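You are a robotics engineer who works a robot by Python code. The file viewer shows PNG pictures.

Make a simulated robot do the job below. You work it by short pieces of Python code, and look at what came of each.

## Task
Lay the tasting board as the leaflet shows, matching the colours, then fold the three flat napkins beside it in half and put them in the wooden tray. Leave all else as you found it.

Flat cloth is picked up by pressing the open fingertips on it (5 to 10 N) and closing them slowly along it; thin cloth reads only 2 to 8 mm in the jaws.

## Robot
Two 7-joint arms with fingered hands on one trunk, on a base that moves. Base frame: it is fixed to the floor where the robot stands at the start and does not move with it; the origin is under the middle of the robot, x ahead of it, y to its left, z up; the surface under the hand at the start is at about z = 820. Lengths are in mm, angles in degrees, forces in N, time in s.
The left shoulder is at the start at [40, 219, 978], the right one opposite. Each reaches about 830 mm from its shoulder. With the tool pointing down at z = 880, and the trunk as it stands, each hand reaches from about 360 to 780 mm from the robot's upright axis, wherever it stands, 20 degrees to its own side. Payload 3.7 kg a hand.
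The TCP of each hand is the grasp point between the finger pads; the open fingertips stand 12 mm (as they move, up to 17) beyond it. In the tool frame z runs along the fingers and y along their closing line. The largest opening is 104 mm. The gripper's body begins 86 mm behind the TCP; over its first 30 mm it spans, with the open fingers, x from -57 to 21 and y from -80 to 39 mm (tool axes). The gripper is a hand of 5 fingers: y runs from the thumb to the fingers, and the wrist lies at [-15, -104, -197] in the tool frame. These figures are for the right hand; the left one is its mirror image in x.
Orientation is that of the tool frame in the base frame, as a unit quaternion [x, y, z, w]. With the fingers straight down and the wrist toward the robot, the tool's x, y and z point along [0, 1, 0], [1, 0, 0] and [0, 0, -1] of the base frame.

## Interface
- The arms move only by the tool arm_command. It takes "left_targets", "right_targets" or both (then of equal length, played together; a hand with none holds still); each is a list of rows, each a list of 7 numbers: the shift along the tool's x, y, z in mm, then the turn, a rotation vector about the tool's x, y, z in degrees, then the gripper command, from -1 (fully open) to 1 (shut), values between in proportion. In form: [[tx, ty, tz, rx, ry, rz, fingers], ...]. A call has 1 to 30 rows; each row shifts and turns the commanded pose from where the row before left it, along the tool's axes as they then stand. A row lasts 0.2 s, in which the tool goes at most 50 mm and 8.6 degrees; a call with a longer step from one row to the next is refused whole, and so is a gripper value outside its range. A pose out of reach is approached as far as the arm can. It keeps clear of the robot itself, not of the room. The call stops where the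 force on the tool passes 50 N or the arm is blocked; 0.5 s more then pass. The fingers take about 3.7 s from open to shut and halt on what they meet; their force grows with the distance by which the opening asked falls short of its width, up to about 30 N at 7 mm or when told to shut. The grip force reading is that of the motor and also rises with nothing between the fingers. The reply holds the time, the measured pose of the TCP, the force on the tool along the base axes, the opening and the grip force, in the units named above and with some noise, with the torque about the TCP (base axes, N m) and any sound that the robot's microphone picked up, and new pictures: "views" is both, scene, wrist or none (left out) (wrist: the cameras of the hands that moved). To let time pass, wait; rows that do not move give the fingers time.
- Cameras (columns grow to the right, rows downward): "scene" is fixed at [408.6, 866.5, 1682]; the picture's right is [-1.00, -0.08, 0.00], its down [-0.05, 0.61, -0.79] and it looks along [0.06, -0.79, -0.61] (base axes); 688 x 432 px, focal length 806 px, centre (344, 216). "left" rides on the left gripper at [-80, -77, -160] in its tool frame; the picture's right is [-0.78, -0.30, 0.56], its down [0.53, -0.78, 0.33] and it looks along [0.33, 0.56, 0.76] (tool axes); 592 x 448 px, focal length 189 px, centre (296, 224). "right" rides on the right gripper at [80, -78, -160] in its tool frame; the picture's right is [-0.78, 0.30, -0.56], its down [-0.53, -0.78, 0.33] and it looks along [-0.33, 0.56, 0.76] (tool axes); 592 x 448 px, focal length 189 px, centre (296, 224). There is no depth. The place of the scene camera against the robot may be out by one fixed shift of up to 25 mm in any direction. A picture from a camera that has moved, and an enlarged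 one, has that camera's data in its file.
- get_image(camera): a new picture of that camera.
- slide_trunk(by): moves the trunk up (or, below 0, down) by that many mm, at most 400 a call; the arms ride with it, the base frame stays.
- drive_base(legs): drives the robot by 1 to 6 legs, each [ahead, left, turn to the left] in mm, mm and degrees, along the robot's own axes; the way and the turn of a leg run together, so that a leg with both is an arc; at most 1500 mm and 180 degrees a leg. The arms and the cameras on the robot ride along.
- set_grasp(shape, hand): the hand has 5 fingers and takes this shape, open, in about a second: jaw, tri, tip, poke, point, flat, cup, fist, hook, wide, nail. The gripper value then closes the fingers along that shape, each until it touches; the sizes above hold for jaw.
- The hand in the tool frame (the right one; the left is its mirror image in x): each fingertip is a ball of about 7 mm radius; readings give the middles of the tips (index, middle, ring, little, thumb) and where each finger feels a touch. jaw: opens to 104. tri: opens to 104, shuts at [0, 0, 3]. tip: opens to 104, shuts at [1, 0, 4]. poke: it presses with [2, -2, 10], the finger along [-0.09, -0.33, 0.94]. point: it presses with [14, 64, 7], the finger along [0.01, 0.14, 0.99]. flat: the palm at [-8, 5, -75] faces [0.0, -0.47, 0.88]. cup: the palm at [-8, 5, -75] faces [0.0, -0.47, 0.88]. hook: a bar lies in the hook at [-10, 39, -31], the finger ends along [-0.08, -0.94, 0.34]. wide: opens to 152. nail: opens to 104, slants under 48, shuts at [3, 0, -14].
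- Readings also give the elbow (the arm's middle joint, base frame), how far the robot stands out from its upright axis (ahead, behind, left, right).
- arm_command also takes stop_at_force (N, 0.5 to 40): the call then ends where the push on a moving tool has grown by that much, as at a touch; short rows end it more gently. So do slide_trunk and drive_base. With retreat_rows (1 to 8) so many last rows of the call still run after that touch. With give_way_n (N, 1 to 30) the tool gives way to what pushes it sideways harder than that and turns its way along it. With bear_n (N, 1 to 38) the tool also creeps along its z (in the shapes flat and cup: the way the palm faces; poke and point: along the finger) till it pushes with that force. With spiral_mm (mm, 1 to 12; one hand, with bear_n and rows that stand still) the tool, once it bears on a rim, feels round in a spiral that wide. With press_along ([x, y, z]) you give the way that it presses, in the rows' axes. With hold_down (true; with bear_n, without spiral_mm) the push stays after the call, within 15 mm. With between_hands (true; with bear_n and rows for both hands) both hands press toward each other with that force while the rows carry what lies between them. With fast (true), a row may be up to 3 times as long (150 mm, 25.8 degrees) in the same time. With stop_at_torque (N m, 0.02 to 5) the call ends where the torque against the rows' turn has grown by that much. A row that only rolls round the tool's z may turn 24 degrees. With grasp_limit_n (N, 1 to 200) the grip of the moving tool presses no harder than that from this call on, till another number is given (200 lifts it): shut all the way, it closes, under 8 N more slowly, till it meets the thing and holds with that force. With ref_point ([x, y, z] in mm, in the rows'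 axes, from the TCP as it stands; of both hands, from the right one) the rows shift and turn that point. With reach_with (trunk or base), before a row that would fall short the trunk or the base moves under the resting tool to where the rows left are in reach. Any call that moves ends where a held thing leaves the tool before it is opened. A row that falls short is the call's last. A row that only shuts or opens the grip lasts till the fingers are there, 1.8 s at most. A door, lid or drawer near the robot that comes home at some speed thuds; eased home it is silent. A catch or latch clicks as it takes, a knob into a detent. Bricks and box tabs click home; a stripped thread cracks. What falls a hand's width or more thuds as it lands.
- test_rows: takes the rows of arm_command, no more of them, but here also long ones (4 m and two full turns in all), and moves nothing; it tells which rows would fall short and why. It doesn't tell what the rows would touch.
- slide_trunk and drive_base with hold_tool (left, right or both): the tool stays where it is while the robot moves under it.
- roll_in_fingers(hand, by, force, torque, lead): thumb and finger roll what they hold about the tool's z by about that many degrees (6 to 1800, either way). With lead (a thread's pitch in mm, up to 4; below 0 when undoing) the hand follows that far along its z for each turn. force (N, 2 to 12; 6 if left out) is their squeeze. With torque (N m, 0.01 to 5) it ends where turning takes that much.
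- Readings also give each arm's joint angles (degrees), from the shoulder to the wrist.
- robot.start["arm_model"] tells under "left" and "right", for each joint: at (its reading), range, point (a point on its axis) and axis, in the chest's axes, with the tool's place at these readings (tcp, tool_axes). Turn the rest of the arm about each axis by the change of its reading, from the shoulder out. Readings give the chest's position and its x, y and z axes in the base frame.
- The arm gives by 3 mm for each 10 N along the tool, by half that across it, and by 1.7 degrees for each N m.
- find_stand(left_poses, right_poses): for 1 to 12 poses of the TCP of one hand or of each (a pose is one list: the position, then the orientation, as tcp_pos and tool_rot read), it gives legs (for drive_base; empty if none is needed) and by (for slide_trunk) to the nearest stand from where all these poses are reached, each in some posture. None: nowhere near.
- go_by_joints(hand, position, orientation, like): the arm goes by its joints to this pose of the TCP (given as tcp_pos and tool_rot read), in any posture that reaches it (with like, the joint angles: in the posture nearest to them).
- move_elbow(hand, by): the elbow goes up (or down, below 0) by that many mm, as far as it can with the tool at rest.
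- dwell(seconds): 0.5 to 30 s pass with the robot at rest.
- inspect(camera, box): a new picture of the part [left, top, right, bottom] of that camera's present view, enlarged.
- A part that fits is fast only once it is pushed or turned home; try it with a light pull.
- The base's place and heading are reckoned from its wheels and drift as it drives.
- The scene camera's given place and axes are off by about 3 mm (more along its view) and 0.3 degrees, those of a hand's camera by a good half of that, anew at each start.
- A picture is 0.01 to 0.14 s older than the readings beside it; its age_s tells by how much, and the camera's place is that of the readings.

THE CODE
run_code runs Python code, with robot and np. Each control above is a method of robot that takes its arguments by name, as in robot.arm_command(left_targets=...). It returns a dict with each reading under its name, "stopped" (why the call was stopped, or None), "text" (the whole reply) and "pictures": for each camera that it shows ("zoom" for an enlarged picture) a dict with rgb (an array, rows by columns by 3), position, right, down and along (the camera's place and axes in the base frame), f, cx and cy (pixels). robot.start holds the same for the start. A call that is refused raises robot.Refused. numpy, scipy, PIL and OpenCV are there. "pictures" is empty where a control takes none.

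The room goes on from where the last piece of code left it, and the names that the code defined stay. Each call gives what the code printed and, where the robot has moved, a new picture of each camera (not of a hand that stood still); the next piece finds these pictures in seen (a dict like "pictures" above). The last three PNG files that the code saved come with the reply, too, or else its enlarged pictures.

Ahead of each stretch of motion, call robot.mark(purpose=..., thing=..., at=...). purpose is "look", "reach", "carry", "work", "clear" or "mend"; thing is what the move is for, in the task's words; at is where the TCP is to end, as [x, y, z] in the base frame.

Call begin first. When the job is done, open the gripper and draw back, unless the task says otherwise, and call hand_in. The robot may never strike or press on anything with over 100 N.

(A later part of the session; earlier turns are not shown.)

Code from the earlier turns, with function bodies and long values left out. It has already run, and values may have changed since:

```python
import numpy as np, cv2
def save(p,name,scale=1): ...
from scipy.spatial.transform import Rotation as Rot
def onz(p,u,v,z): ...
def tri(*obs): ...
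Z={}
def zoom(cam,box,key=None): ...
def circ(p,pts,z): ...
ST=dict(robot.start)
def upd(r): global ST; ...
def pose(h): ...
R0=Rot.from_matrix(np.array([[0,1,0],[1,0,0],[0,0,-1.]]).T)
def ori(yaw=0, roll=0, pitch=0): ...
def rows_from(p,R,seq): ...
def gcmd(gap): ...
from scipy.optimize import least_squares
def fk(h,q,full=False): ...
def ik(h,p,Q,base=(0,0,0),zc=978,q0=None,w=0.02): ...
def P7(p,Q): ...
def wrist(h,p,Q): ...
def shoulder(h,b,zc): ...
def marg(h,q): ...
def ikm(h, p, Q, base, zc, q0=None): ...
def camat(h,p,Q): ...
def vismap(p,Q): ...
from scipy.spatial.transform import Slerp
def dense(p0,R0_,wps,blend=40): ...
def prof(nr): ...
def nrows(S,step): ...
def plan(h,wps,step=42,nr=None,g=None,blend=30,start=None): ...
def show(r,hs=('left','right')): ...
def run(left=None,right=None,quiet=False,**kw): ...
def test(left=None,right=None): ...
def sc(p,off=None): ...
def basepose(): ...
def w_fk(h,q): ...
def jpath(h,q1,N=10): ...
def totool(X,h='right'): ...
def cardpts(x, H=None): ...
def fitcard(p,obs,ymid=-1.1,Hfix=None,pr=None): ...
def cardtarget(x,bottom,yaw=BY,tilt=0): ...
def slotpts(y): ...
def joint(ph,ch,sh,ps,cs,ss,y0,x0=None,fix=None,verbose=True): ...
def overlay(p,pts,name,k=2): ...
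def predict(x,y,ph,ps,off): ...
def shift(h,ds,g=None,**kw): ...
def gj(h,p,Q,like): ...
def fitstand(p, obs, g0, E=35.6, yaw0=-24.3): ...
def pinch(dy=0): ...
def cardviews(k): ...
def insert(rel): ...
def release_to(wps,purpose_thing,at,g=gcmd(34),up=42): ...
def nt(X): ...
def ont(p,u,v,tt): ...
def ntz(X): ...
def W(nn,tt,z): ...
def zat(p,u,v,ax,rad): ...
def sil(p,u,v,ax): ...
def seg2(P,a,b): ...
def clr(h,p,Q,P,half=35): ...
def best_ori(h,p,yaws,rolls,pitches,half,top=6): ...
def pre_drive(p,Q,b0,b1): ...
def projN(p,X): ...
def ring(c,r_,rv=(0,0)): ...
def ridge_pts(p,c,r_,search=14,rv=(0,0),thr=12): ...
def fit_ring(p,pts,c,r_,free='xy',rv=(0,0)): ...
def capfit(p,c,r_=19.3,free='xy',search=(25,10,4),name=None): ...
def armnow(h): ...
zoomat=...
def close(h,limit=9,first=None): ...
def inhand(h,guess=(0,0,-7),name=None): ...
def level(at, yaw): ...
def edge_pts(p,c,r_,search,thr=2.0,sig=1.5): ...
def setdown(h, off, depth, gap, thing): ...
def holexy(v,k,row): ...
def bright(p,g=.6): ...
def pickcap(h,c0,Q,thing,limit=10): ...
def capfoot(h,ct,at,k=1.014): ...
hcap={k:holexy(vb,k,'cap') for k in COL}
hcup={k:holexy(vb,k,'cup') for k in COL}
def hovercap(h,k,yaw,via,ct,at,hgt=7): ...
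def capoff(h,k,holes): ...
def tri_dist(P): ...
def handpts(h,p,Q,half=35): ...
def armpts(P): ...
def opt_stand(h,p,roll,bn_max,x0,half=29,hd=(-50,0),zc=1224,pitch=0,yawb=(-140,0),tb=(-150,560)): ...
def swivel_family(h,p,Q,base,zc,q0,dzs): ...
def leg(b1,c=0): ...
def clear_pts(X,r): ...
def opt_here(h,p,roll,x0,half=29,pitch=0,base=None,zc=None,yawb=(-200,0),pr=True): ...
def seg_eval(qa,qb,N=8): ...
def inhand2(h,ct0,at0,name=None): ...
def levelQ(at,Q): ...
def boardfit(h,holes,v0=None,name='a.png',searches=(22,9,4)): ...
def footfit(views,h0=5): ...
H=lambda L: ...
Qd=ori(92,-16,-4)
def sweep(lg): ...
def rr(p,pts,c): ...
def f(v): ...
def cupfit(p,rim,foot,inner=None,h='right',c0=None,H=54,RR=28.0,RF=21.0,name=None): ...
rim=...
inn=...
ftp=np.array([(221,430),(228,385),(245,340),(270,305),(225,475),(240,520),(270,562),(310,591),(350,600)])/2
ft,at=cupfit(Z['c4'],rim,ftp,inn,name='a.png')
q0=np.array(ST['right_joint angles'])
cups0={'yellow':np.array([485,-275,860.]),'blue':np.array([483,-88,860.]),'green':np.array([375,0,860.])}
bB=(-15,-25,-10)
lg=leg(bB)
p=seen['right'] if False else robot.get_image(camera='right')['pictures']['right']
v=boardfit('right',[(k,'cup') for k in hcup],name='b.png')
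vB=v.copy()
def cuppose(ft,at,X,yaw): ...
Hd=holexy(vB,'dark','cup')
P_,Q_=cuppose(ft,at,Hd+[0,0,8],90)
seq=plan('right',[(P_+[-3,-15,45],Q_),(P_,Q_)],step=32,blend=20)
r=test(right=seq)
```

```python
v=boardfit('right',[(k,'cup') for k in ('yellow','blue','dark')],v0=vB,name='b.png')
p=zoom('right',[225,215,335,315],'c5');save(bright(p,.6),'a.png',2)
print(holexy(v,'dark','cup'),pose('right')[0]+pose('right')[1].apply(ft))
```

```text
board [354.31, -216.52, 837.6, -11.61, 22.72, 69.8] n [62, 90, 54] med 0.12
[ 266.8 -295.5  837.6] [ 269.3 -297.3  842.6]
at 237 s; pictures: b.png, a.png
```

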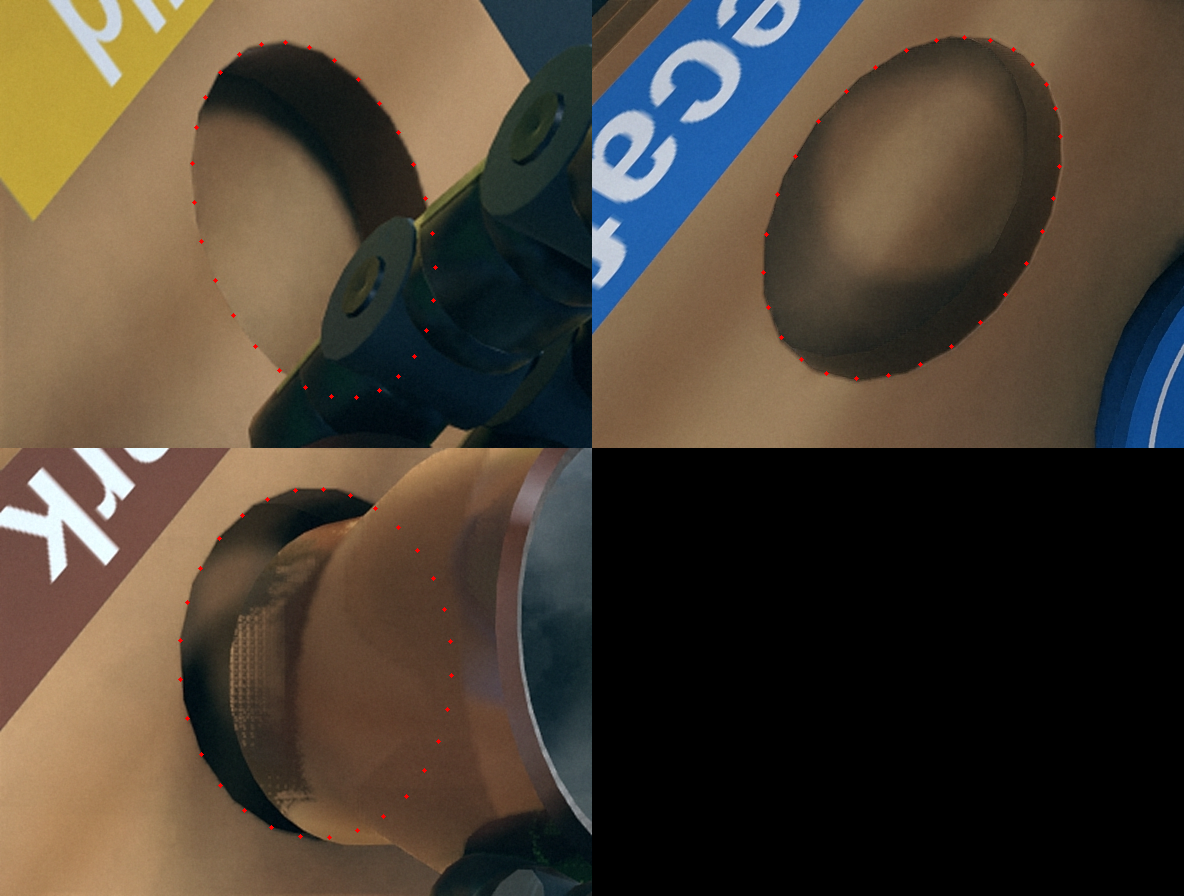

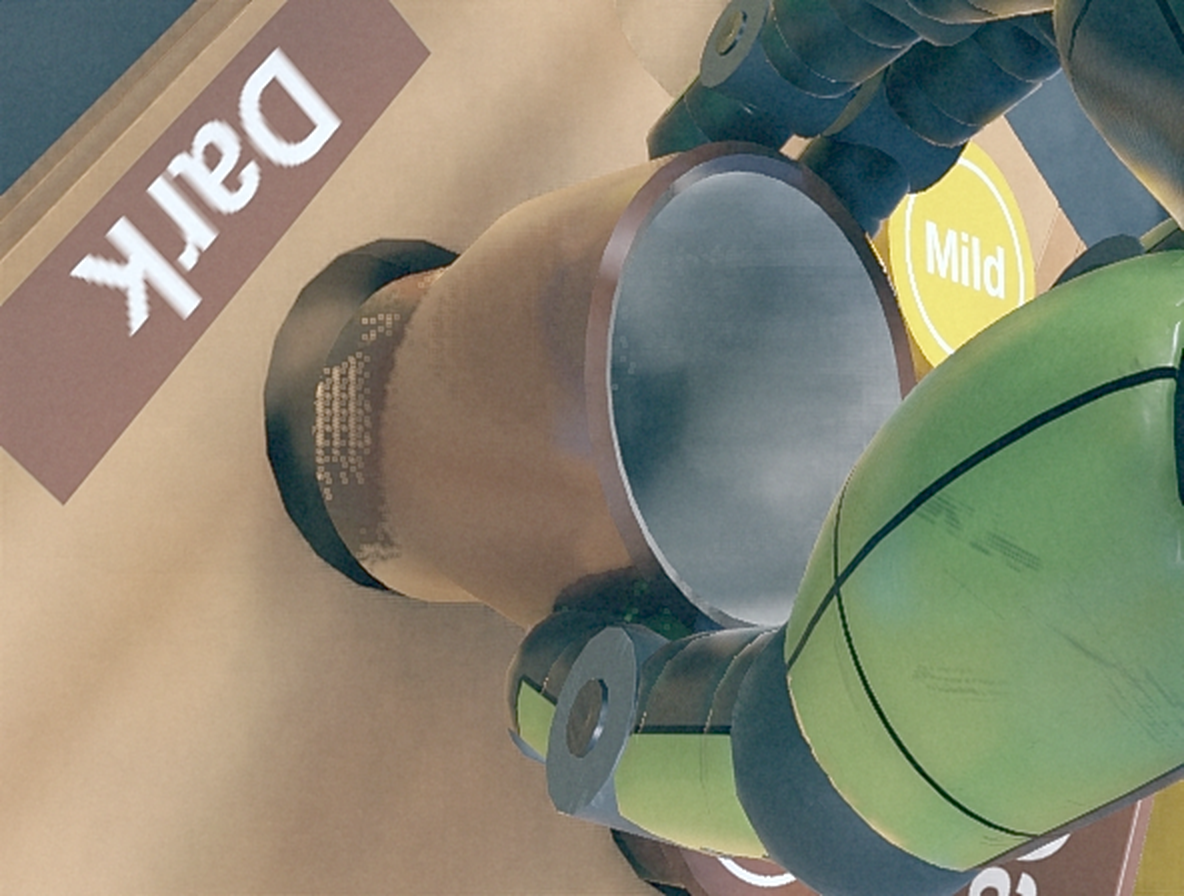

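```python
robot.mark(purpose='carry',thing='dark cup',at=[266.4,-294.9,868])
r=shift('right',[[-2.0,.9,-.5],[-1.0,.4,-1],[0,0,-2],[0,0,-2],[0,0,-2.5],[0,0,-2.5],[0,0,-2.5],[0,0,-2.5],[0,0,-2],[0,0,-2],[0,0,-1.5]],stop_at_force=3)
print('foot',pose('right')[0]+pose('right')[1].apply(ft))
p=zoom('right',[225,215,335,315],'c6');save(bright(p,.6),'a.png',2)
```

```text
t 238.1 stopped stopped in row 4 (right hand): the force on the tool changed by as much as was asked; the commanded pose now lies on the row's line, as far along as the tool got
right [ 266.3 -294.9  884.5] ypr [ 89.4 -16.   -2.6] F [-0.5, -0.2, 0.3] gap 47.3 gf 8.2 q [80.8, 76.9, -112.8, 123.7, 106.9, -32.8, -79.9] elb [15.9, -568.1, 1203.0]
base [-17.8, -27.2, -10.2] chest [-14.8, -29.4, 1224.3]
right_touch: [[7.3, 25.7, 4.0], [-7.1, 25.4, 3.0], -, -, [-1.2, -27.2, 3.2]]|right joints allow a turn about the tool's z of: [20.0, -200.0]
foot [ 266.2 -296.   841.3]
at 238 s; pictures: scene, right, a.png
```

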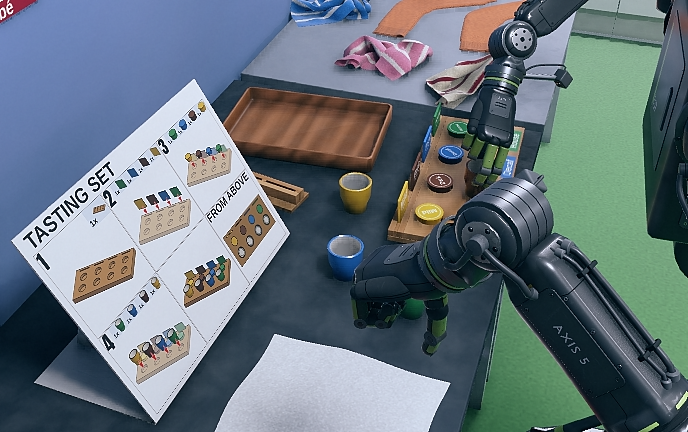

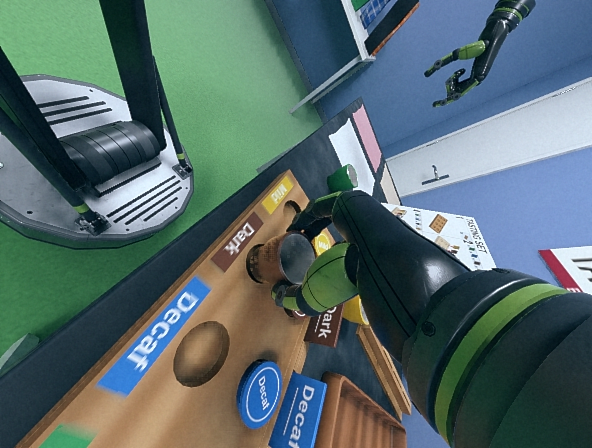

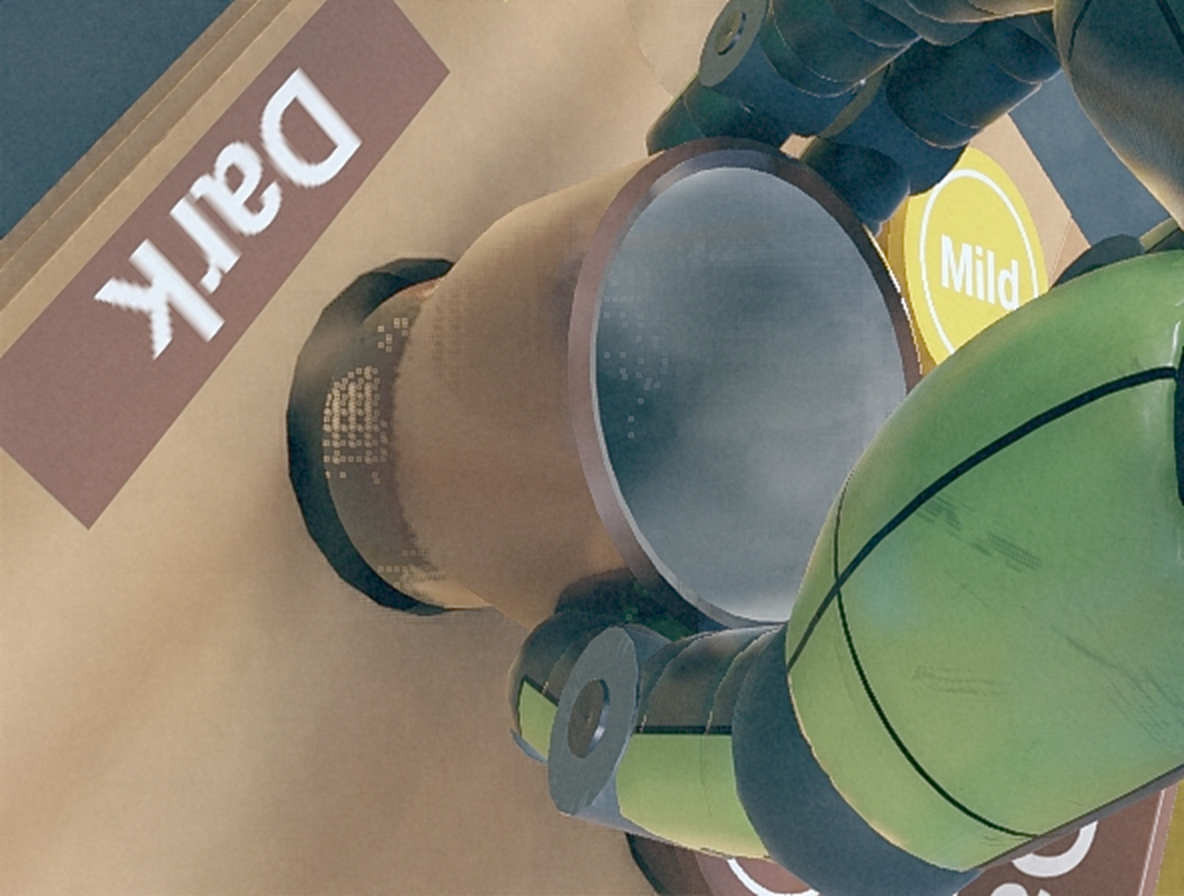

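```python
p=Z['c6']
rim=np.array([(725,138),(680,147),(636,177),(600,222),(577,280),(568,350),(575,440),(600,520),(640,575),(780,150),(835,190),(880,250),(908,310),(921,370)])/2
inn=np.array([(730,167),(680,180),(635,222),(607,280),(596,350),(602,430),(628,510),(675,577),(730,612),(775,621),(790,182),(845,235),(885,300),(906,390)])/2
ftp=np.array([(324,440),(328,395),(345,352),(372,312),(400,292),(328,485),(345,528),(375,570),(412,596),(450,608)])/2
hp=np.array([(287,420),(296,358),(322,305),(360,274),(400,259),(440,258),(292,480),(308,530),(340,578),(385,606),(425,614)])/2
for RR in (28,28.4,28.8):
  for H in (54,57):
    f2,a2=cupfit(p,rim,ftp,inn,RR=RR,H=H,RF=21)
    print('   ',RR,H,'foot world',(pose('right')[0]+pose('right')[1].apply(f2)).round(1),'axis at z=3.4',(f2-a2*(f2[2]-3.4)/a2[2]).round(1))
for z in (835,837.6,840):
    print(z,circ(p,hp,z),circ(p,ftp,z))
print(ST['right_fingertips'],ST['right_ft_torque'])
```

```text
rim tool [-2.3  0.2 -9.7] foot tool [ 8.5 -1.9 43.1] axis [ 0.2 -0.   1. ] tilt [ 0.3 -4.4] r [21.2 24.5] rms 0.16
    28 54 foot world [ 270.1 -294.8  840.7] axis at z=3.4 [ 0.3 -0.3  3.4]
rim tool [-3.5  1.4 -7.5] foot tool [ 7.1 -0.2 48.5] axis [ 0.2 -0.   1. ] tilt [ 0.8 -5.3] r [21.2 24.6] rms 0.19
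    28 57 foot world [ 272.8 -293.   835.9] axis at z=3.4 [-1.4  1.1  3.4]
rim tool [-3.2  0.9 -8.3] foot tool [ 7.8 -1.3 44.6] axis [ 0.2 -0.   1. ] tilt [ 0.2 -4.2] r [21.5 24.8] rms 0.19
    28.4 54 foot world [ 271.  -294.2  839.5] axis at z=3.4 [-0.7  0.4  3.4]
rim tool [-4.3  2.2 -6. ] foot tool [ 6.5  0.3 49.9] axis [ 0.2 -0.   1. ] tilt [ 0.7 -5. ] r [21.4 25. ] rms 0.16
    28.4 57 foot world [ 273.8 -292.4  834.8] axis at z=3.4 [-2.5  1.9  3.4]
rim tool [-4.   1.7 -6.8] foot tool [ 7.2 -0.7 46. ] axis [ 0.2 -0.   1. ] tilt [ 0. -4.] r [21.8 25.1] rms 0.24
    28.8 54 foot world [ 272.  -293.5  838.3] axis at z=3.4 [-1.8  1.2  3.4]
rim tool [-5.1  2.9 -4.5] foot tool [ 5.9  0.9 51.3] axis [ 0.2 -0.   1. ] tilt [ 0.5 -4.8] r [21.7 25.3] rms 0.16
    28.8 57 foot world [ 274.7 -291.7  833.6] axis at z=3.4 [-3.6  2.6  3.4]
835 (array([ 268.6, -293.8]), np.float64(23.17602810485105), np.float64(0.20475420022013402)) (array([ 272.7, -292.9]), np.float64(21.377651649865054), np.float64(0.17516429412828227))
837.6 (array([ 266.8, -295.1]), np.float64(22.83712105719801), np.float64(0.20176004431139846)) (array([ 270.8, -294.1]), np.float64(21.065042570622516), np.float64(0.17260283650887576))
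840 (array([ 265.1, -296.2]), np.float64(22.524283782442527), np.float64(0.1989962080879595)) (array([ 269.1, -295.3]), np.float64(20.776480343625174), np.float64(0.17023841409094584))
[[8.8, 31.2, 4.1], [-9.2, 31.2, 3.8], [-25.1, -5.0, -65.6], [-36.8, -6.2, -69.7], [0.3, -33.0, 2.9]] [-0.04, -0.04, -0.03]
at 238 s; pictures: none, as the robot has not moved
```

```python
ft,at=cupfit(Z['c6'],rim,ftp,inn,RR=28.0,H=56,RF=21.2)
p_,R_=pose('right');F0=p_+R_.apply(ft);print(F0)
Q=levelQ(at,R_);Ht=np.array([266.8,-295.2,839.3])
seq=[(F0+[0,0,2]-R_.apply(ft),R_,1)]
for a in (.5,1):
    Qa=Slerp([0,1],Rot.concatenate([R_,Q]))(a);Fa=(F0+[0,0,3])*(1-a)+Ht*a;seq.append((Fa-Qa.apply(ft),Qa,1))
robot.mark(purpose='mend',thing='dark cup',at=[float(x) for x in seq[-1][0]])
r=run(right=seq)
p=zoom('right',[225,215,335,315],'c7');save(bright(p,.6),'a.png',2);print(pose('right')[0]+pose('right')[1].apply(ft))
```

```text
rim tool [-3.1  1.1 -8.2] foot tool [ 7.5 -0.8 46.8] axis [ 0.2 -0.   1. ] tilt [ 0.7 -5. ] r [21.2 24.6] rms 0.15
[ 272.  -293.6  837.5]
t 239.0 stopped None
right [ 266.  -295.8  886.7] ypr [ 89.7 -10.9  -1.6] F [0.2, 0.0, -0.6] gap 47.3 gf 7.7 q [82.2, 74.6, -112.0, 121.8, 108.4, -38.1, -76.0] elb [28.9, -565.9, 1203.9]
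base [-17.8, -27.2, -10.2] chest [-14.3, -29.4, 1224.3]
right_touch: [[6.5, 26.8, 4.2], [-5.7, 25.7, 2.9], -, -, [0.4, -27.0, 2.8]]|right joints allow a turn about the tool's z of: [20.0, -200.0]
[ 267.5 -295.2  839.3]
at 239 s; pictures: scene, right, a.png
```

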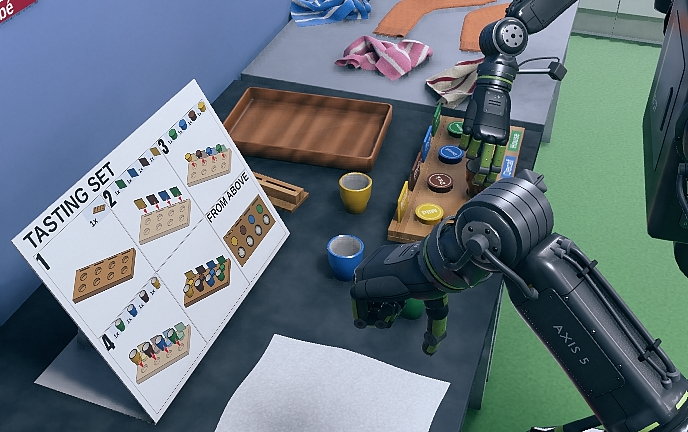

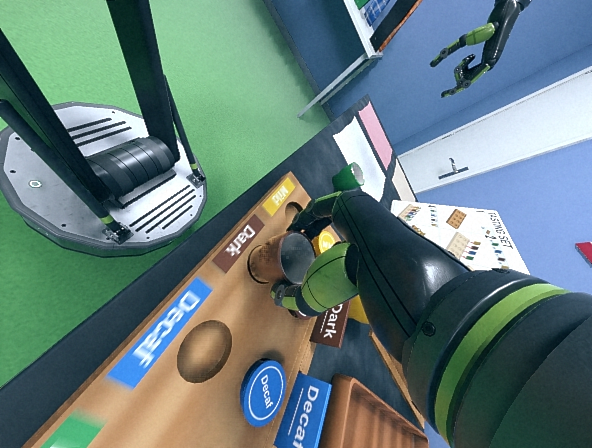

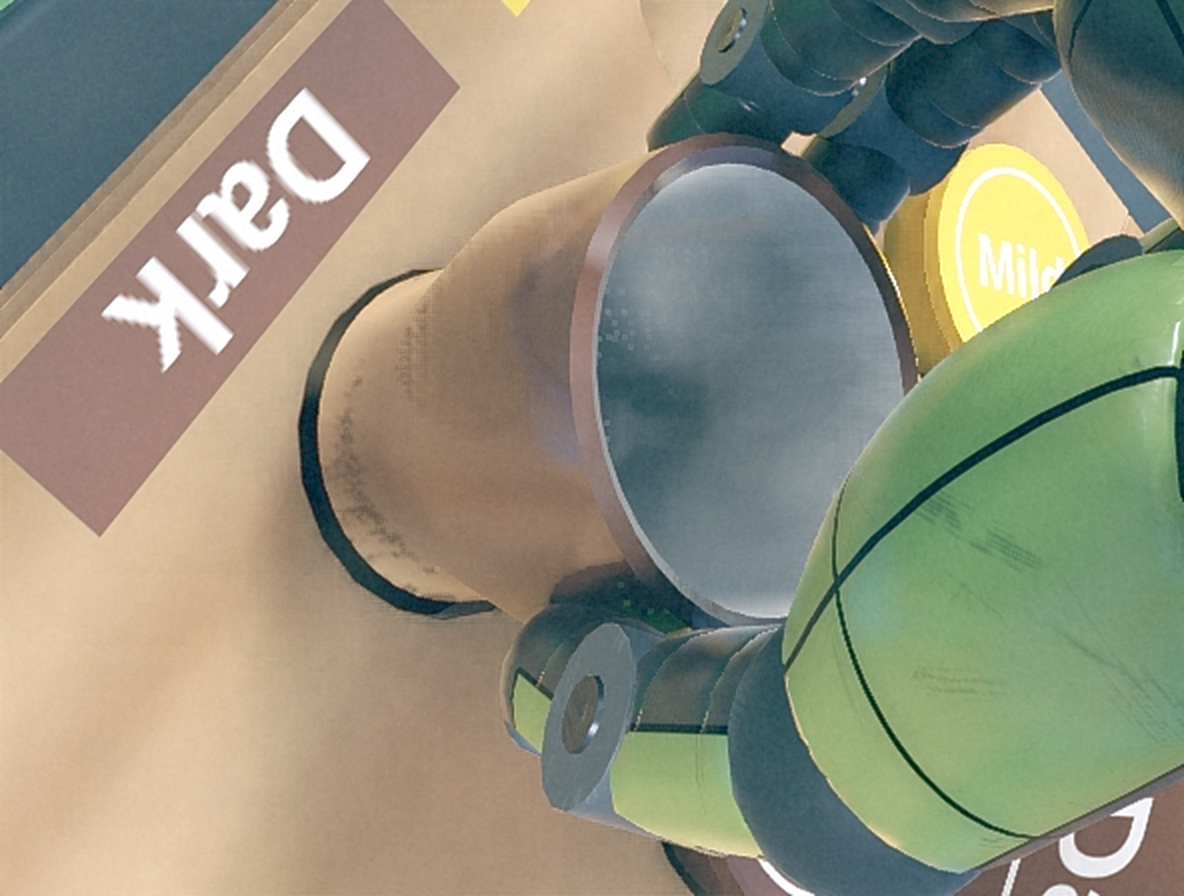

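```python
robot.mark(purpose='carry',thing='dark cup',at=[266,-296,873])
r=shift('right',[[-.2,-.3,-1.5],[0,0,-2],[0,0,-2.5],[0,0,-2.5],[0,0,-2.5],[0,0,-2],[0,0,-1.5],[0,0,-1.5],[0,0,-1.5]],stop_at_force=3)
print('foot',pose('right')[0]+pose('right')[1].apply(ft))
p=zoom('right',[225,215,335,315],'c8');save(bright(p,.6),'a.png',2)
```

```text
t 241.1 stopped stopped in row 8 (right hand): the force on the tool changed by as much as was asked; the commanded pose now lies on the row's line, as far along as the tool got
right [ 264.9 -296.1  873.4] ypr [ 89.7 -11.   -1.6] F [0.0, 0.2, 0.8] gap 47.8 gf 8.3 q [80.2, 73.8, -112.3, 120.6, 108.1, -36.3, -77.4] elb [32.9, -565.9, 1199.0]
base [-17.8, -27.2, -10.2] chest [-14.7, -29.3, 1224.3]
right_touch: [[6.2, 26.9, 3.3], [-7.1, 27.5, 3.5], -, -, [0.1, -26.9, 2.4]]|right joints allow a turn about the tool's z of: [20.0, -200.0]
foot [ 266.5 -295.5  826. ]
at 241 s; pictures: scene, right, a.png
```

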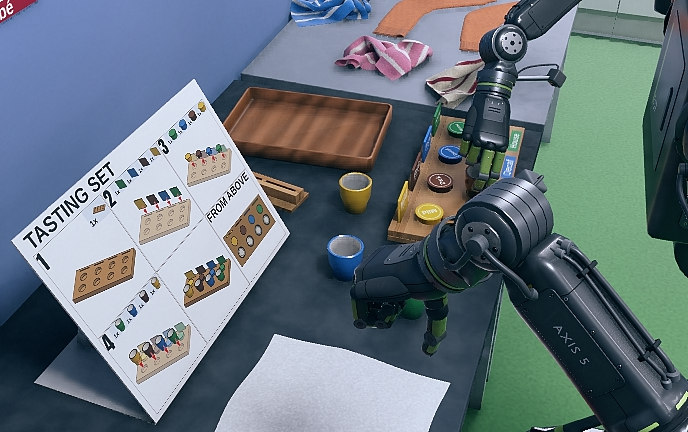

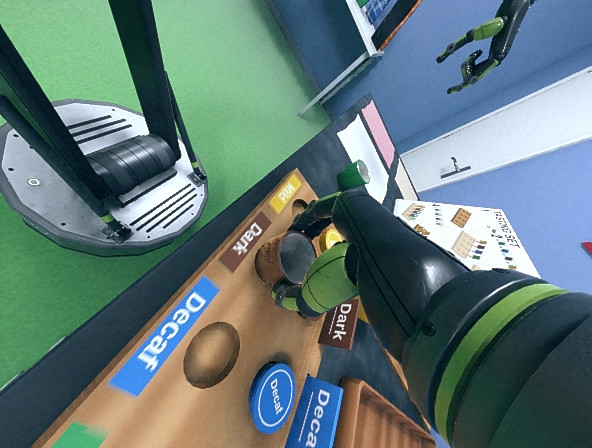

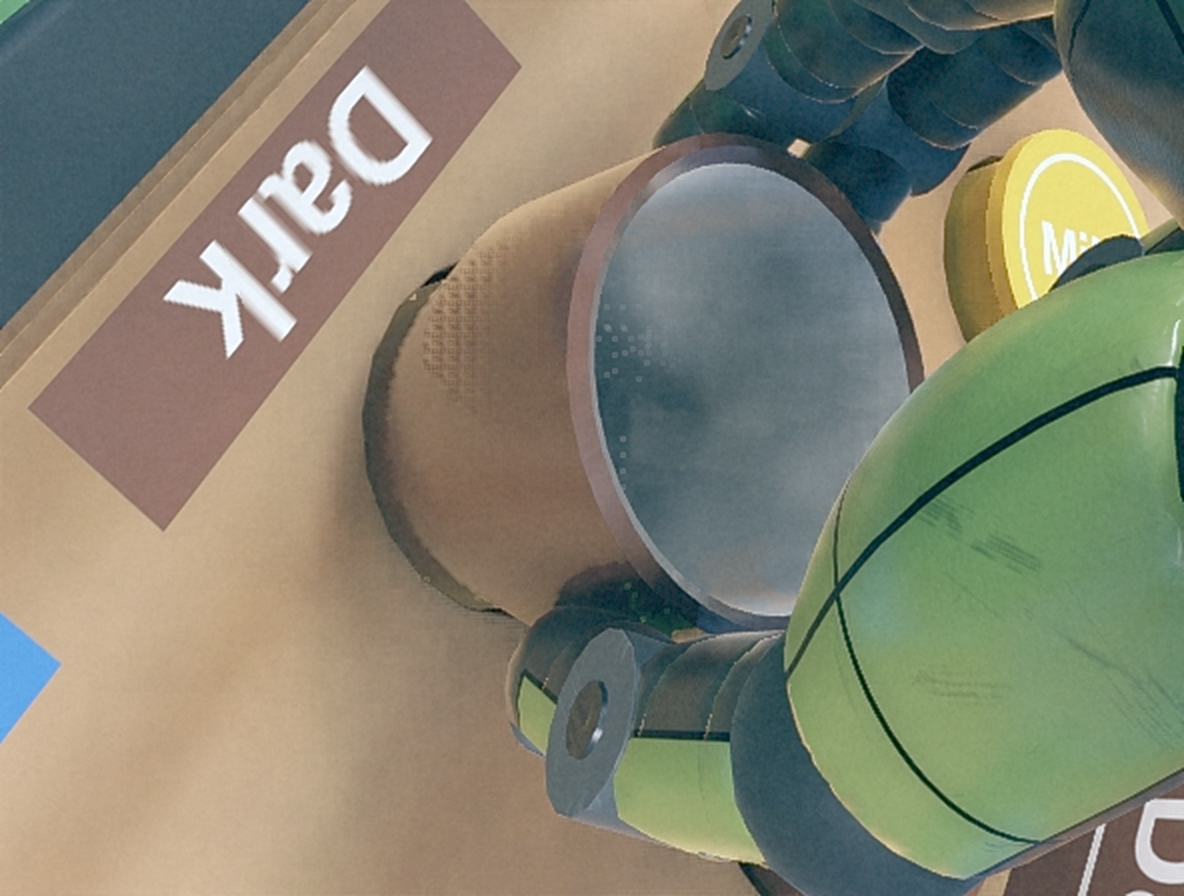

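```python
ims=[]
for k,X in cups0.items():
    pl=zoomat('left',X,28,'L'+k);ims.append(bright(pl,.8))
ims.append(ims[0]*0)
save(np.vstack([np.hstack(ims[:2]),np.hstack(ims[2:])]),'a.png')
ps=zoom('scene',[300,160,440,300],'S');save(ps,'b.png',2);print(ps['rgb'].shape)
```

```text
(432, 688, 3)
at 241 s; pictures: a.png, b.png
```

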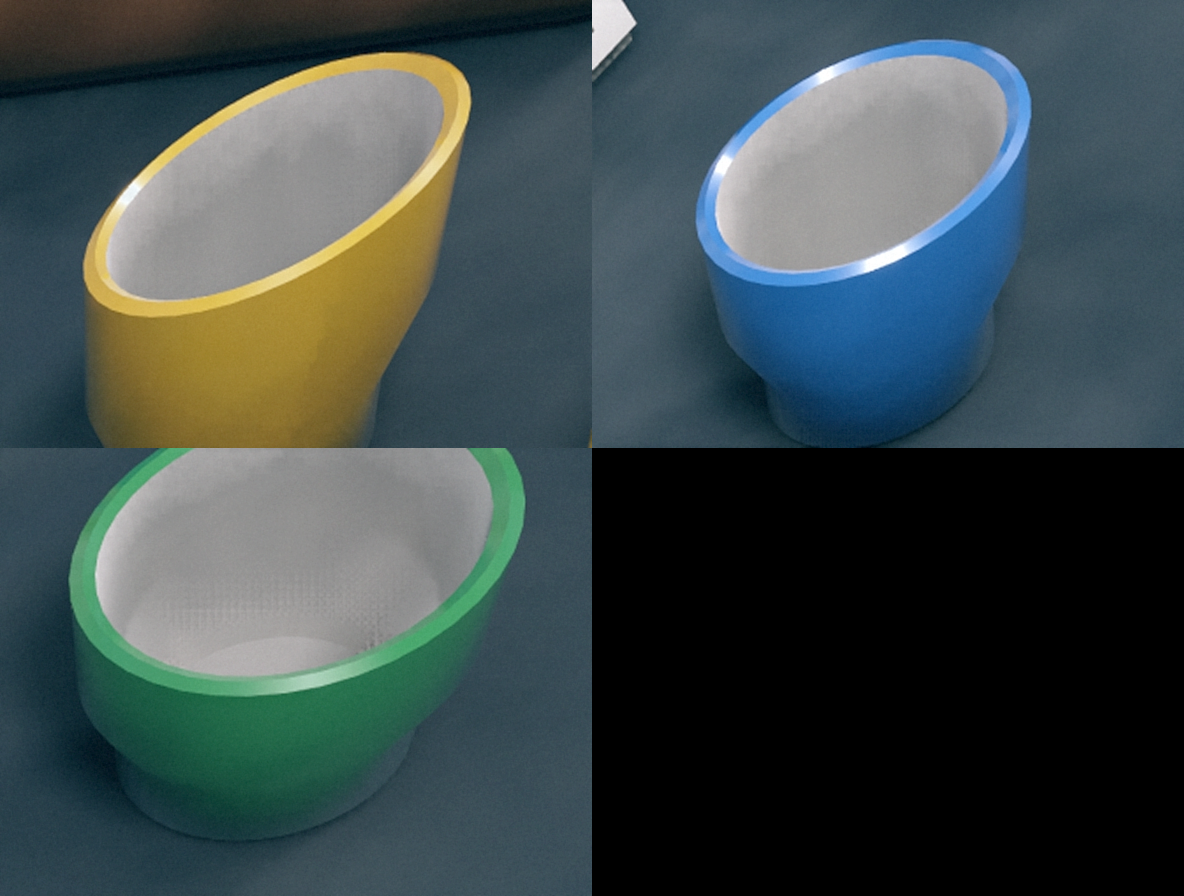

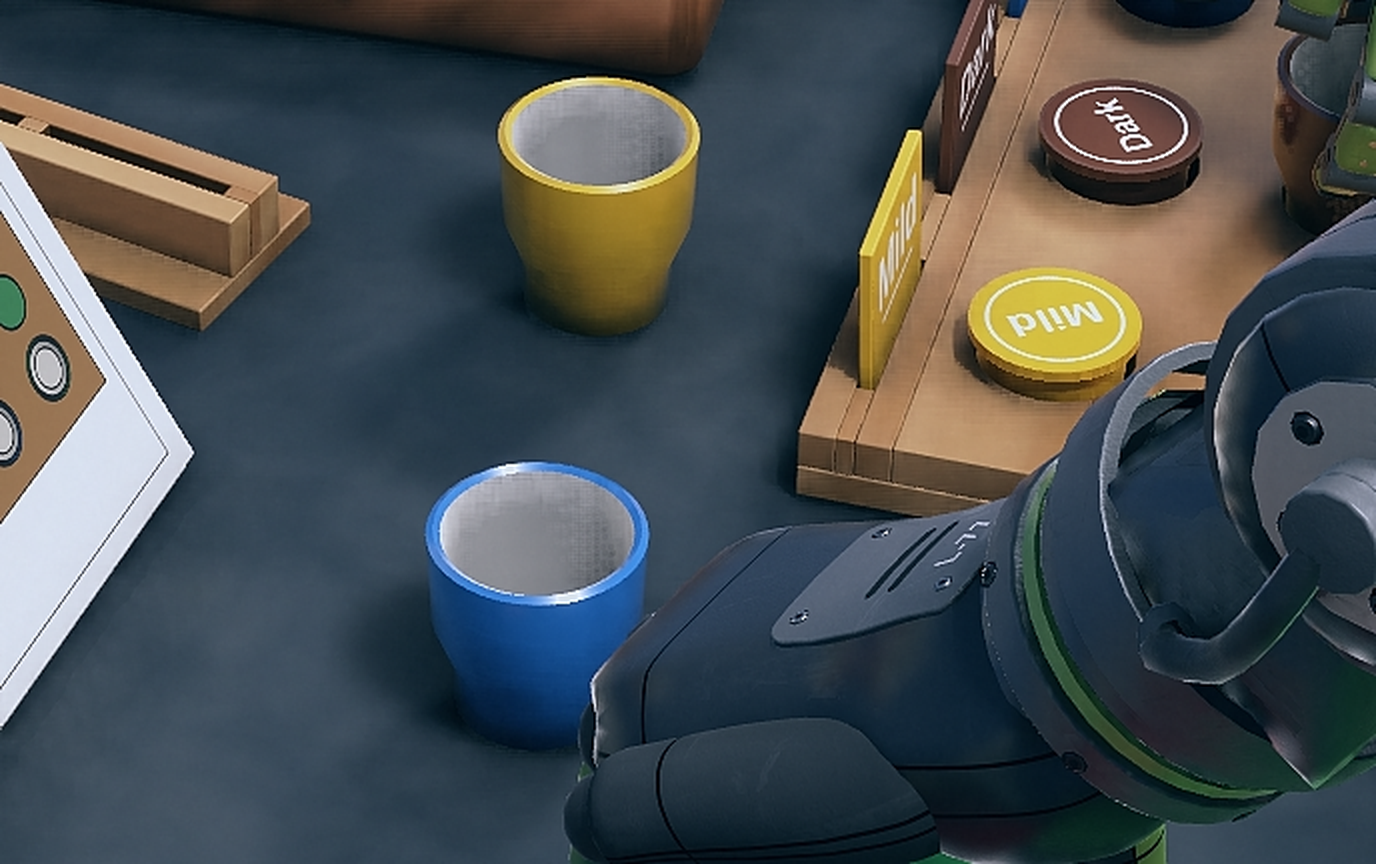

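```python
ps=sc(Z['S']);off=np.array([354.3,-216.5,851])-onz(ps,1055/2,320/2,851);print(off)
cups={'yellow':onz(ps,600/2,135/2,872)+off,'blue':onz(ps,538/2,533/2,872)+off}
gp=np.array([(70,590),(85,525),(130,478),(100,650),(170,686),(250,696),(350,680),(440,635),(500,570),(524,505),(510,460)],float)-[0,448]
cg=circ(Z['Lgreen'],gp,872);print(cg)
bp=np.array([(697,220),(712,165),(770,108),(850,60),(940,40),(1005,57),(1030,105),(1005,170),(950,225),(870,270),(790,286),(725,268)],float)-[592,0]
cb=circ(Z['Lblue'],bp,872);print(cb)
cups['green']=np.r_[cg[0]+(cups['blue'][:2]-cb[0])*.5,872];print(cups)
robot.mark(purpose='clear',thing='dark cup',at=[265,-296,925])
r=shift('right',[[0,0,0]],g=gcmd(70))
p_,R_=pose('right');Qy=ori(80)
Gy=cups['yellow']+[0,0,-10]
robot.mark(purpose='reach',thing='yellow cup',at=[float(x) for x in Gy])
seq=plan('right',[(p_+[0,0,55],R_),(np.r_[Gy[:2]+[-30,0],935],Qy),(Gy+[0,0,42],Qy)],step=36,g=gcmd(72),blend=22)
r=test(right=seq)
if 'every row' in r['text']:
    r=run(right=seq)
    p=zoomat('right',cups['yellow']-[0,0,15],55,'c9');save(bright(p,.7),'a.png',2)
```

```text
[ 4.7 -1.3  0. ]
(array([384.2, -14.4]), np.float64(28.025390068178574), np.float64(0.2779082578130184))
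(array([491.3, -91.4]), np.float64(28.062777360113262), np.float64(0.3483401271342352))
{'yellow': array([ 483.4, -264.8,  872. ]), 'blue': array([487. , -88.8, 872. ]), 'green': array([382. , -13.1, 872. ])}
t 242.4 stopped None
right [ 264.9 -296.3  873.3] ypr [ 89.7 -11.   -1.5] F [0.0, 0.2, 0.0] gap 71.3 gf 0.1 q [80.2, 73.8, -112.3, 120.6, 108.0, -36.3, -77.3] elb [32.9, -565.9, 1199.0]
base [-17.8, -27.2, -10.2] chest [-14.7, -29.4, 1224.3]
left_mean force: [-0.5, 0.04, -0.39]|right_mean force: [0.02, 0.21, 0.26]|right joints allow a turn about the tool's z of: [20.0, -200.0]
TEST every row is in reach
right fingertips at the last pose, as now bent (base frame): [[483.0, -222.0, 900.0], [500.0, -225.0, 900.0], [507.0, -277.0, 962.0], [519.0, -280.0, 967.0], [476.0, -308.0, 900.0]]
t 244.9 stopped None
right [ 484.4 -264.6  903.9] ypr [80.2  0.3 -0.3] F [0.2, -0.3, 0.2] gap 73.1 gf 0.0 q [82.9, 36.0, -101.3, 69.6, 127.1, -56.9, -72.4] elb [215.0, -468.0, 1185.0]
base [-17.8, -27.2, -10.2] chest [-13.5, -29.2, 1221.6]
right joints allow a turn about the tool's z of: [30.0, -70.0]
at 245 s; pictures: scene, right, a.png
```

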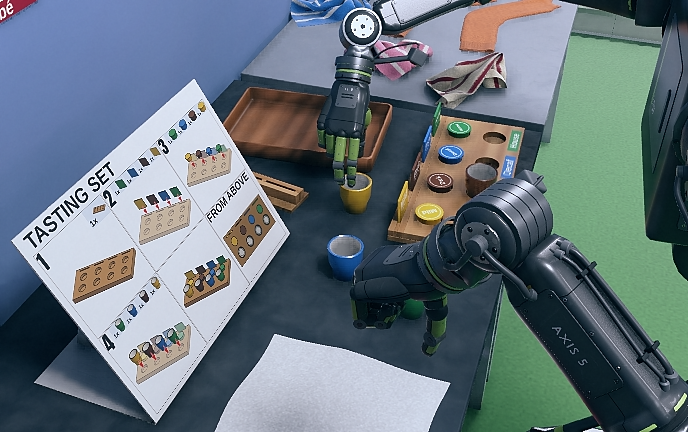

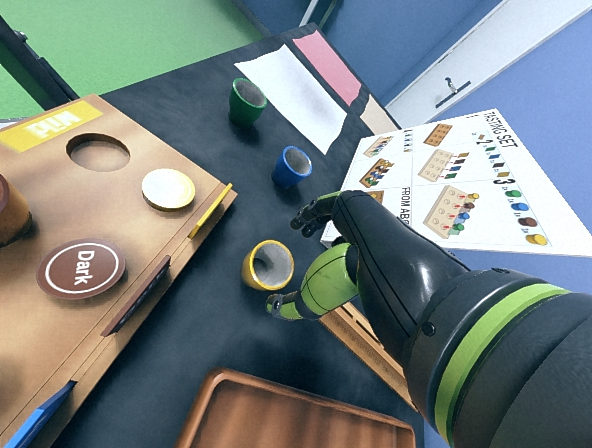

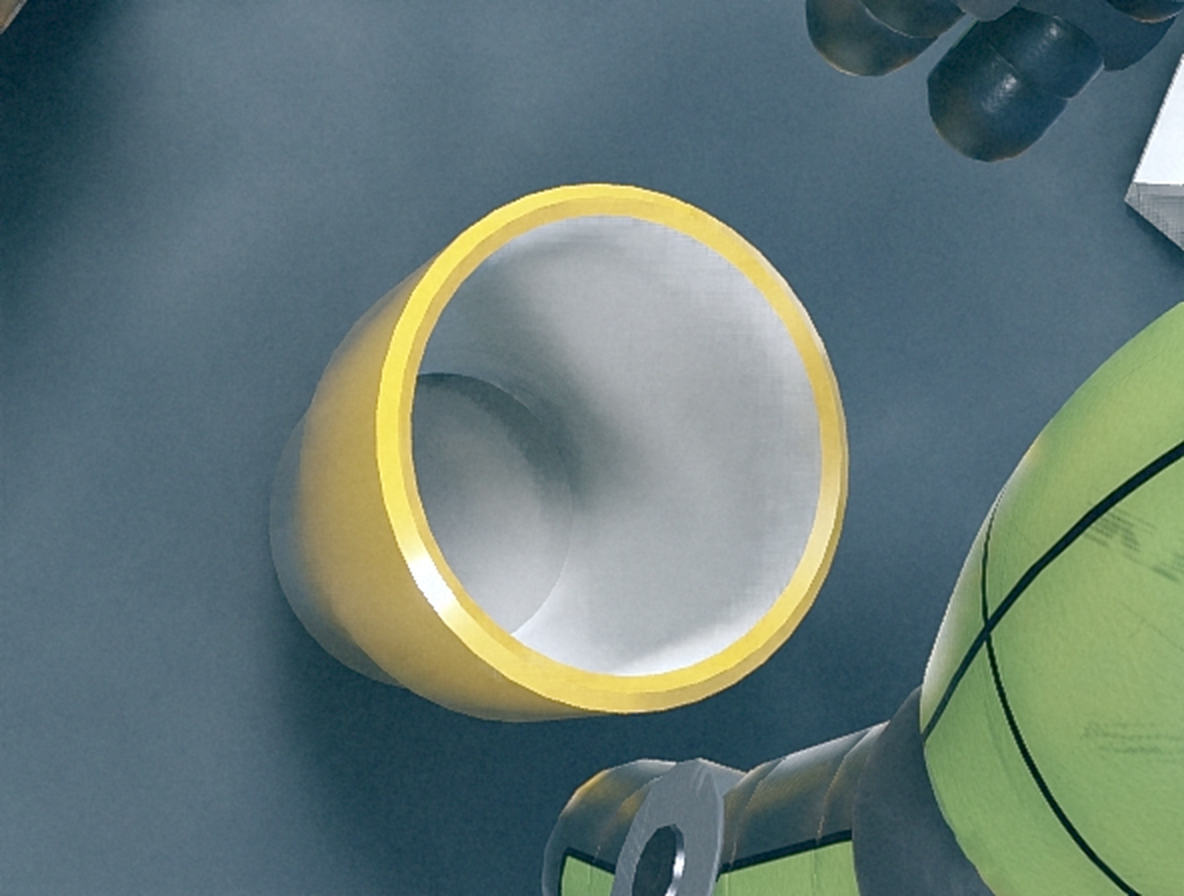

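```python
p=Z['c9']
rim=np.array([(600,183),(510,203),(440,256),(395,335),(376,430),(390,530),(440,622),(520,686),(620,713),(720,692),(795,628),(838,540),(848,455),(830,360),(775,268),(690,203)])/2
c,r_,rv,e=fit_ring(p,rim,cups['yellow'],28.1,'xyz');print(c,e, circ(p,rim,872))
ftp=np.array([(270,520),(278,465),(296,425),(280,580),(305,628),(345,665),(395,686)])/2
print([circ(p,ftp,z) for z in (814,817)])
G=np.r_[c[:2],c[2]-10.5];Qy=ori(80)
robot.mark(purpose='reach',thing='yellow cup',at=[float(x) for x in G])
if np.linalg.norm(G-Gy)<10:
    seq=plan('right',[(G+[0,0,25],Qy),(G,Qy)],step=14,blend=8)
    r=run(right=seq)
    r=close('right',9);print(r.get('right_touch'))
    p=zoom('right',[225,215,335,315],'c10');save(bright(p,.7),'a.png',2)
```

```text
[ 480.9 -265.   870.2] 0.036109931081742985 (array([ 480.1, -265.5]), np.float64(27.845918817179495), np.float64(0.09209404390280541))
[(array([ 482.1, -264.7]), np.float64(21.385576154024555), np.float64(0.03797271520761011)), (array([ 481. , -265.5]), np.float64(21.128846548266978), np.float64(0.03751686028327062))]
t 246.8 stopped None
right [ 480.8 -265.9  859.1] ypr [79.8 -0.1  0.3] F [0.1, 0.1, 0.0] gap 73.1 gf 0.1 q [78.2, 34.7, -102.2, 67.1, 126.5, -53.0, -75.7] elb [215.8, -462.0, 1164.0]
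base [-17.8, -27.2, -10.2] chest [-13.3, -29.1, 1223.5]
right joints allow a turn about the tool's z of: [30.0, -60.0]
t 248.9 stopped None
right [ 480.6 -265.9  858.7] ypr [79.8 -0.1  0.3] F [0.4, -0.2, 0.1] gap 47.0 gf 8.7 q [78.2, 34.7, -102.2, 67.1, 126.5, -53.0, -75.7] elb [215.8, -462.0, 1164.0]
base [-17.8, -27.2, -10.2] chest [-13.3, -29.1, 1223.4]
left_mean force: [-0.53, -0.11, -0.18]|right_mean force: [0.1, 0.16, 0.07]|right_touch: [[8.3, 26.3, 4.2], [-7.7, 23.9, 4.0], -, -, [1.1, -27.1, 3.2]]|right joints allow a turn about the tool's z of: [30.0, -60.0]
[[8.3, 30.0, 4.4], [-8.7, 28.6, 4.1], [-25.6, -7.0, -62.3], [-36.1, -7.3, -66.7], [0.7, -33.3, 3.8]]
[[8.3, 26.3, 4.2], [-7.7, 23.9, 4.0], None, None, [1.1, -27.1, 3.2]]
at 249 s; pictures: scene, right, a.png
```

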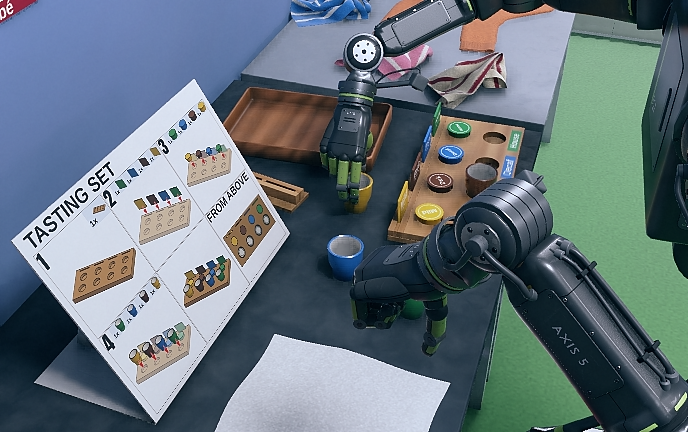

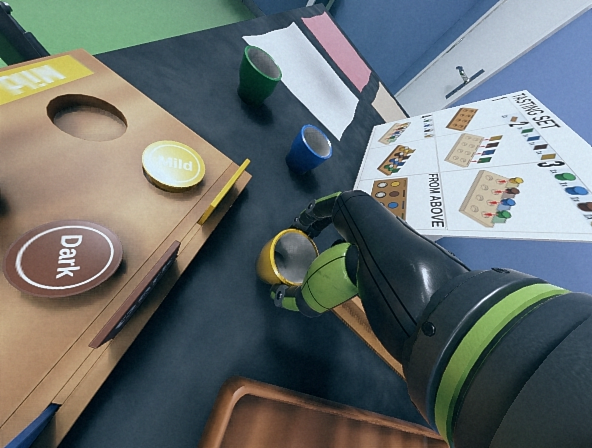

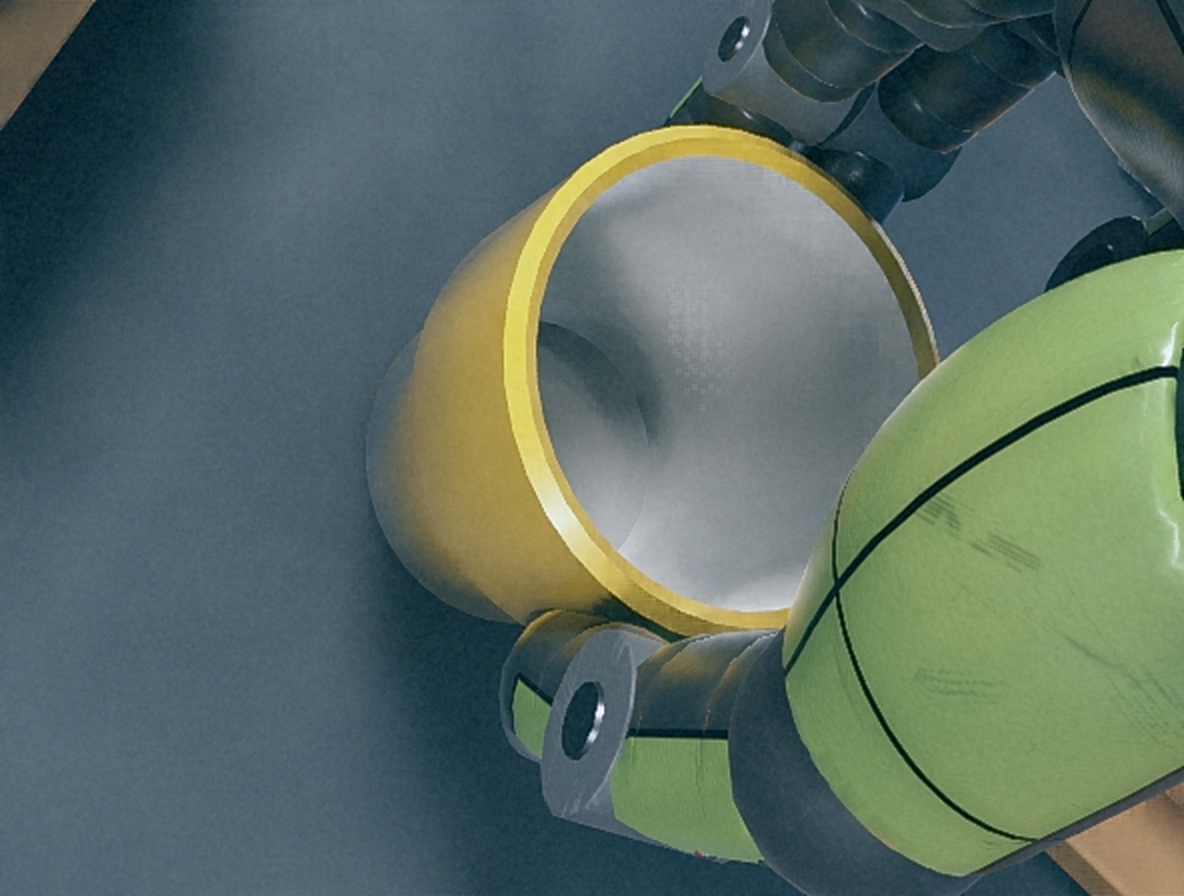

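```python
rim=np.array([(690,125),(625,141),(570,178),(528,235),(507,300),(504,370),(517,455),(548,525),(595,580),(750,132),(880,228),(915,285),(938,355)])/2
inn=np.array([(700,155),(640,169),(585,211),(552,265),(538,330),(542,410),(566,485),(615,550),(680,595),(750,611),(790,178),(850,226),(895,295),(918,375)])/2
ftp=np.array([(367,460),(375,402),(398,355),(375,510),(405,567),(450,602),(500,620)])/2
ft,at=cupfit(Z['c10'],rim,ftp,inn,RR=28.0,H=56,RF=21.2);print(pose('right')[0]+pose('right')[1].apply(ft))
vB=np.array([354.31,-216.52,837.6,-11.61,22.72,69.8])
def carrycup(k,yaw=86,zt=952):
    p_,R_=pose('right');Hh=holexy(vB,k,'cup')
    P_,Q_=cuppose(ft,at,Hh+[0,0,7],yaw)
    robot.mark(purpose='carry',thing=k+' cup',at=[float(x) for x in P_-[0,0,19]])
    seq=plan('right',[(np.r_[p_[:2],zt+12],R_),(np.r_[P_[:2],zt+12],Q_),(P_,Q_)],step=36,blend=26)
    for a,b_,_ in seq:print((a+b_.apply(ft)).round(),end=' ')
    r=test(right=seq);assert 'every row' in r['text']
    return run(right=seq)
r=carrycup('yellow')
v=boardfit('right',[('yellow','cup')],v0=vB,name='b.png',searches=(14,8,4))
p=zoom('right',[225,215,335,315],'c11');save(bright(p,.7),'a.png',2)
```

```text
rim tool [  1.5  -1.1 -11.6] foot tool [ 0.1 -0.1 44.4] axis [-0.  0.  1.] tilt [ 0.3 -1.7] r [20.9 24.4] rms 0.12
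[ 480.5 -266.3  814.3]
[ 481. -266.  832.] [ 481. -266.  866.] [ 480. -266.  901.] [ 456. -258.  920.] [ 423. -247.  920.] [ 390. -237.  920.] [ 357. -226.  920.] [ 324. -215.  920.] [ 293. -205.  913.] [ 286. -202.  881.] [ 286. -202.  857.] [ 286. -202.  845.] TEST every row is in reach
right fingertips at the last pose, as now bent (base frame): [[281.0, -171.0, 886.0], [297.0, -173.0, 885.0], [313.0, -210.0, 951.0], [324.0, -210.0, 956.0], [283.0, -234.0, 887.0]]
t 251.7 stopped None
right [ 286.8 -202.   890.3] ypr [85.9  1.5  1. ] F [0.3, 0.3, -0.7] gap 46.7 gf 8.8 q [88.2, 52.4, -115.8, 118.9, 102.2, -37.4, -43.3] elb [145.9, -525.9, 1208.9]
base [-17.8, -27.2, -10.2] chest [-14.4, -29.1, 1223.7]
right_touch: [[8.1, 25.9, 4.0], [-6.9, 23.9, 4.6], -, -, [1.2, -26.5, 2.9]]|right joints allow a turn about the tool's z of: [10.0, -180.0]
board [275.98, -283.79, 1048.69, -11.7, 0.53, 69.8] n [64] med 0.01
at 252 s; pictures: scene, right, b.png, a.png
```

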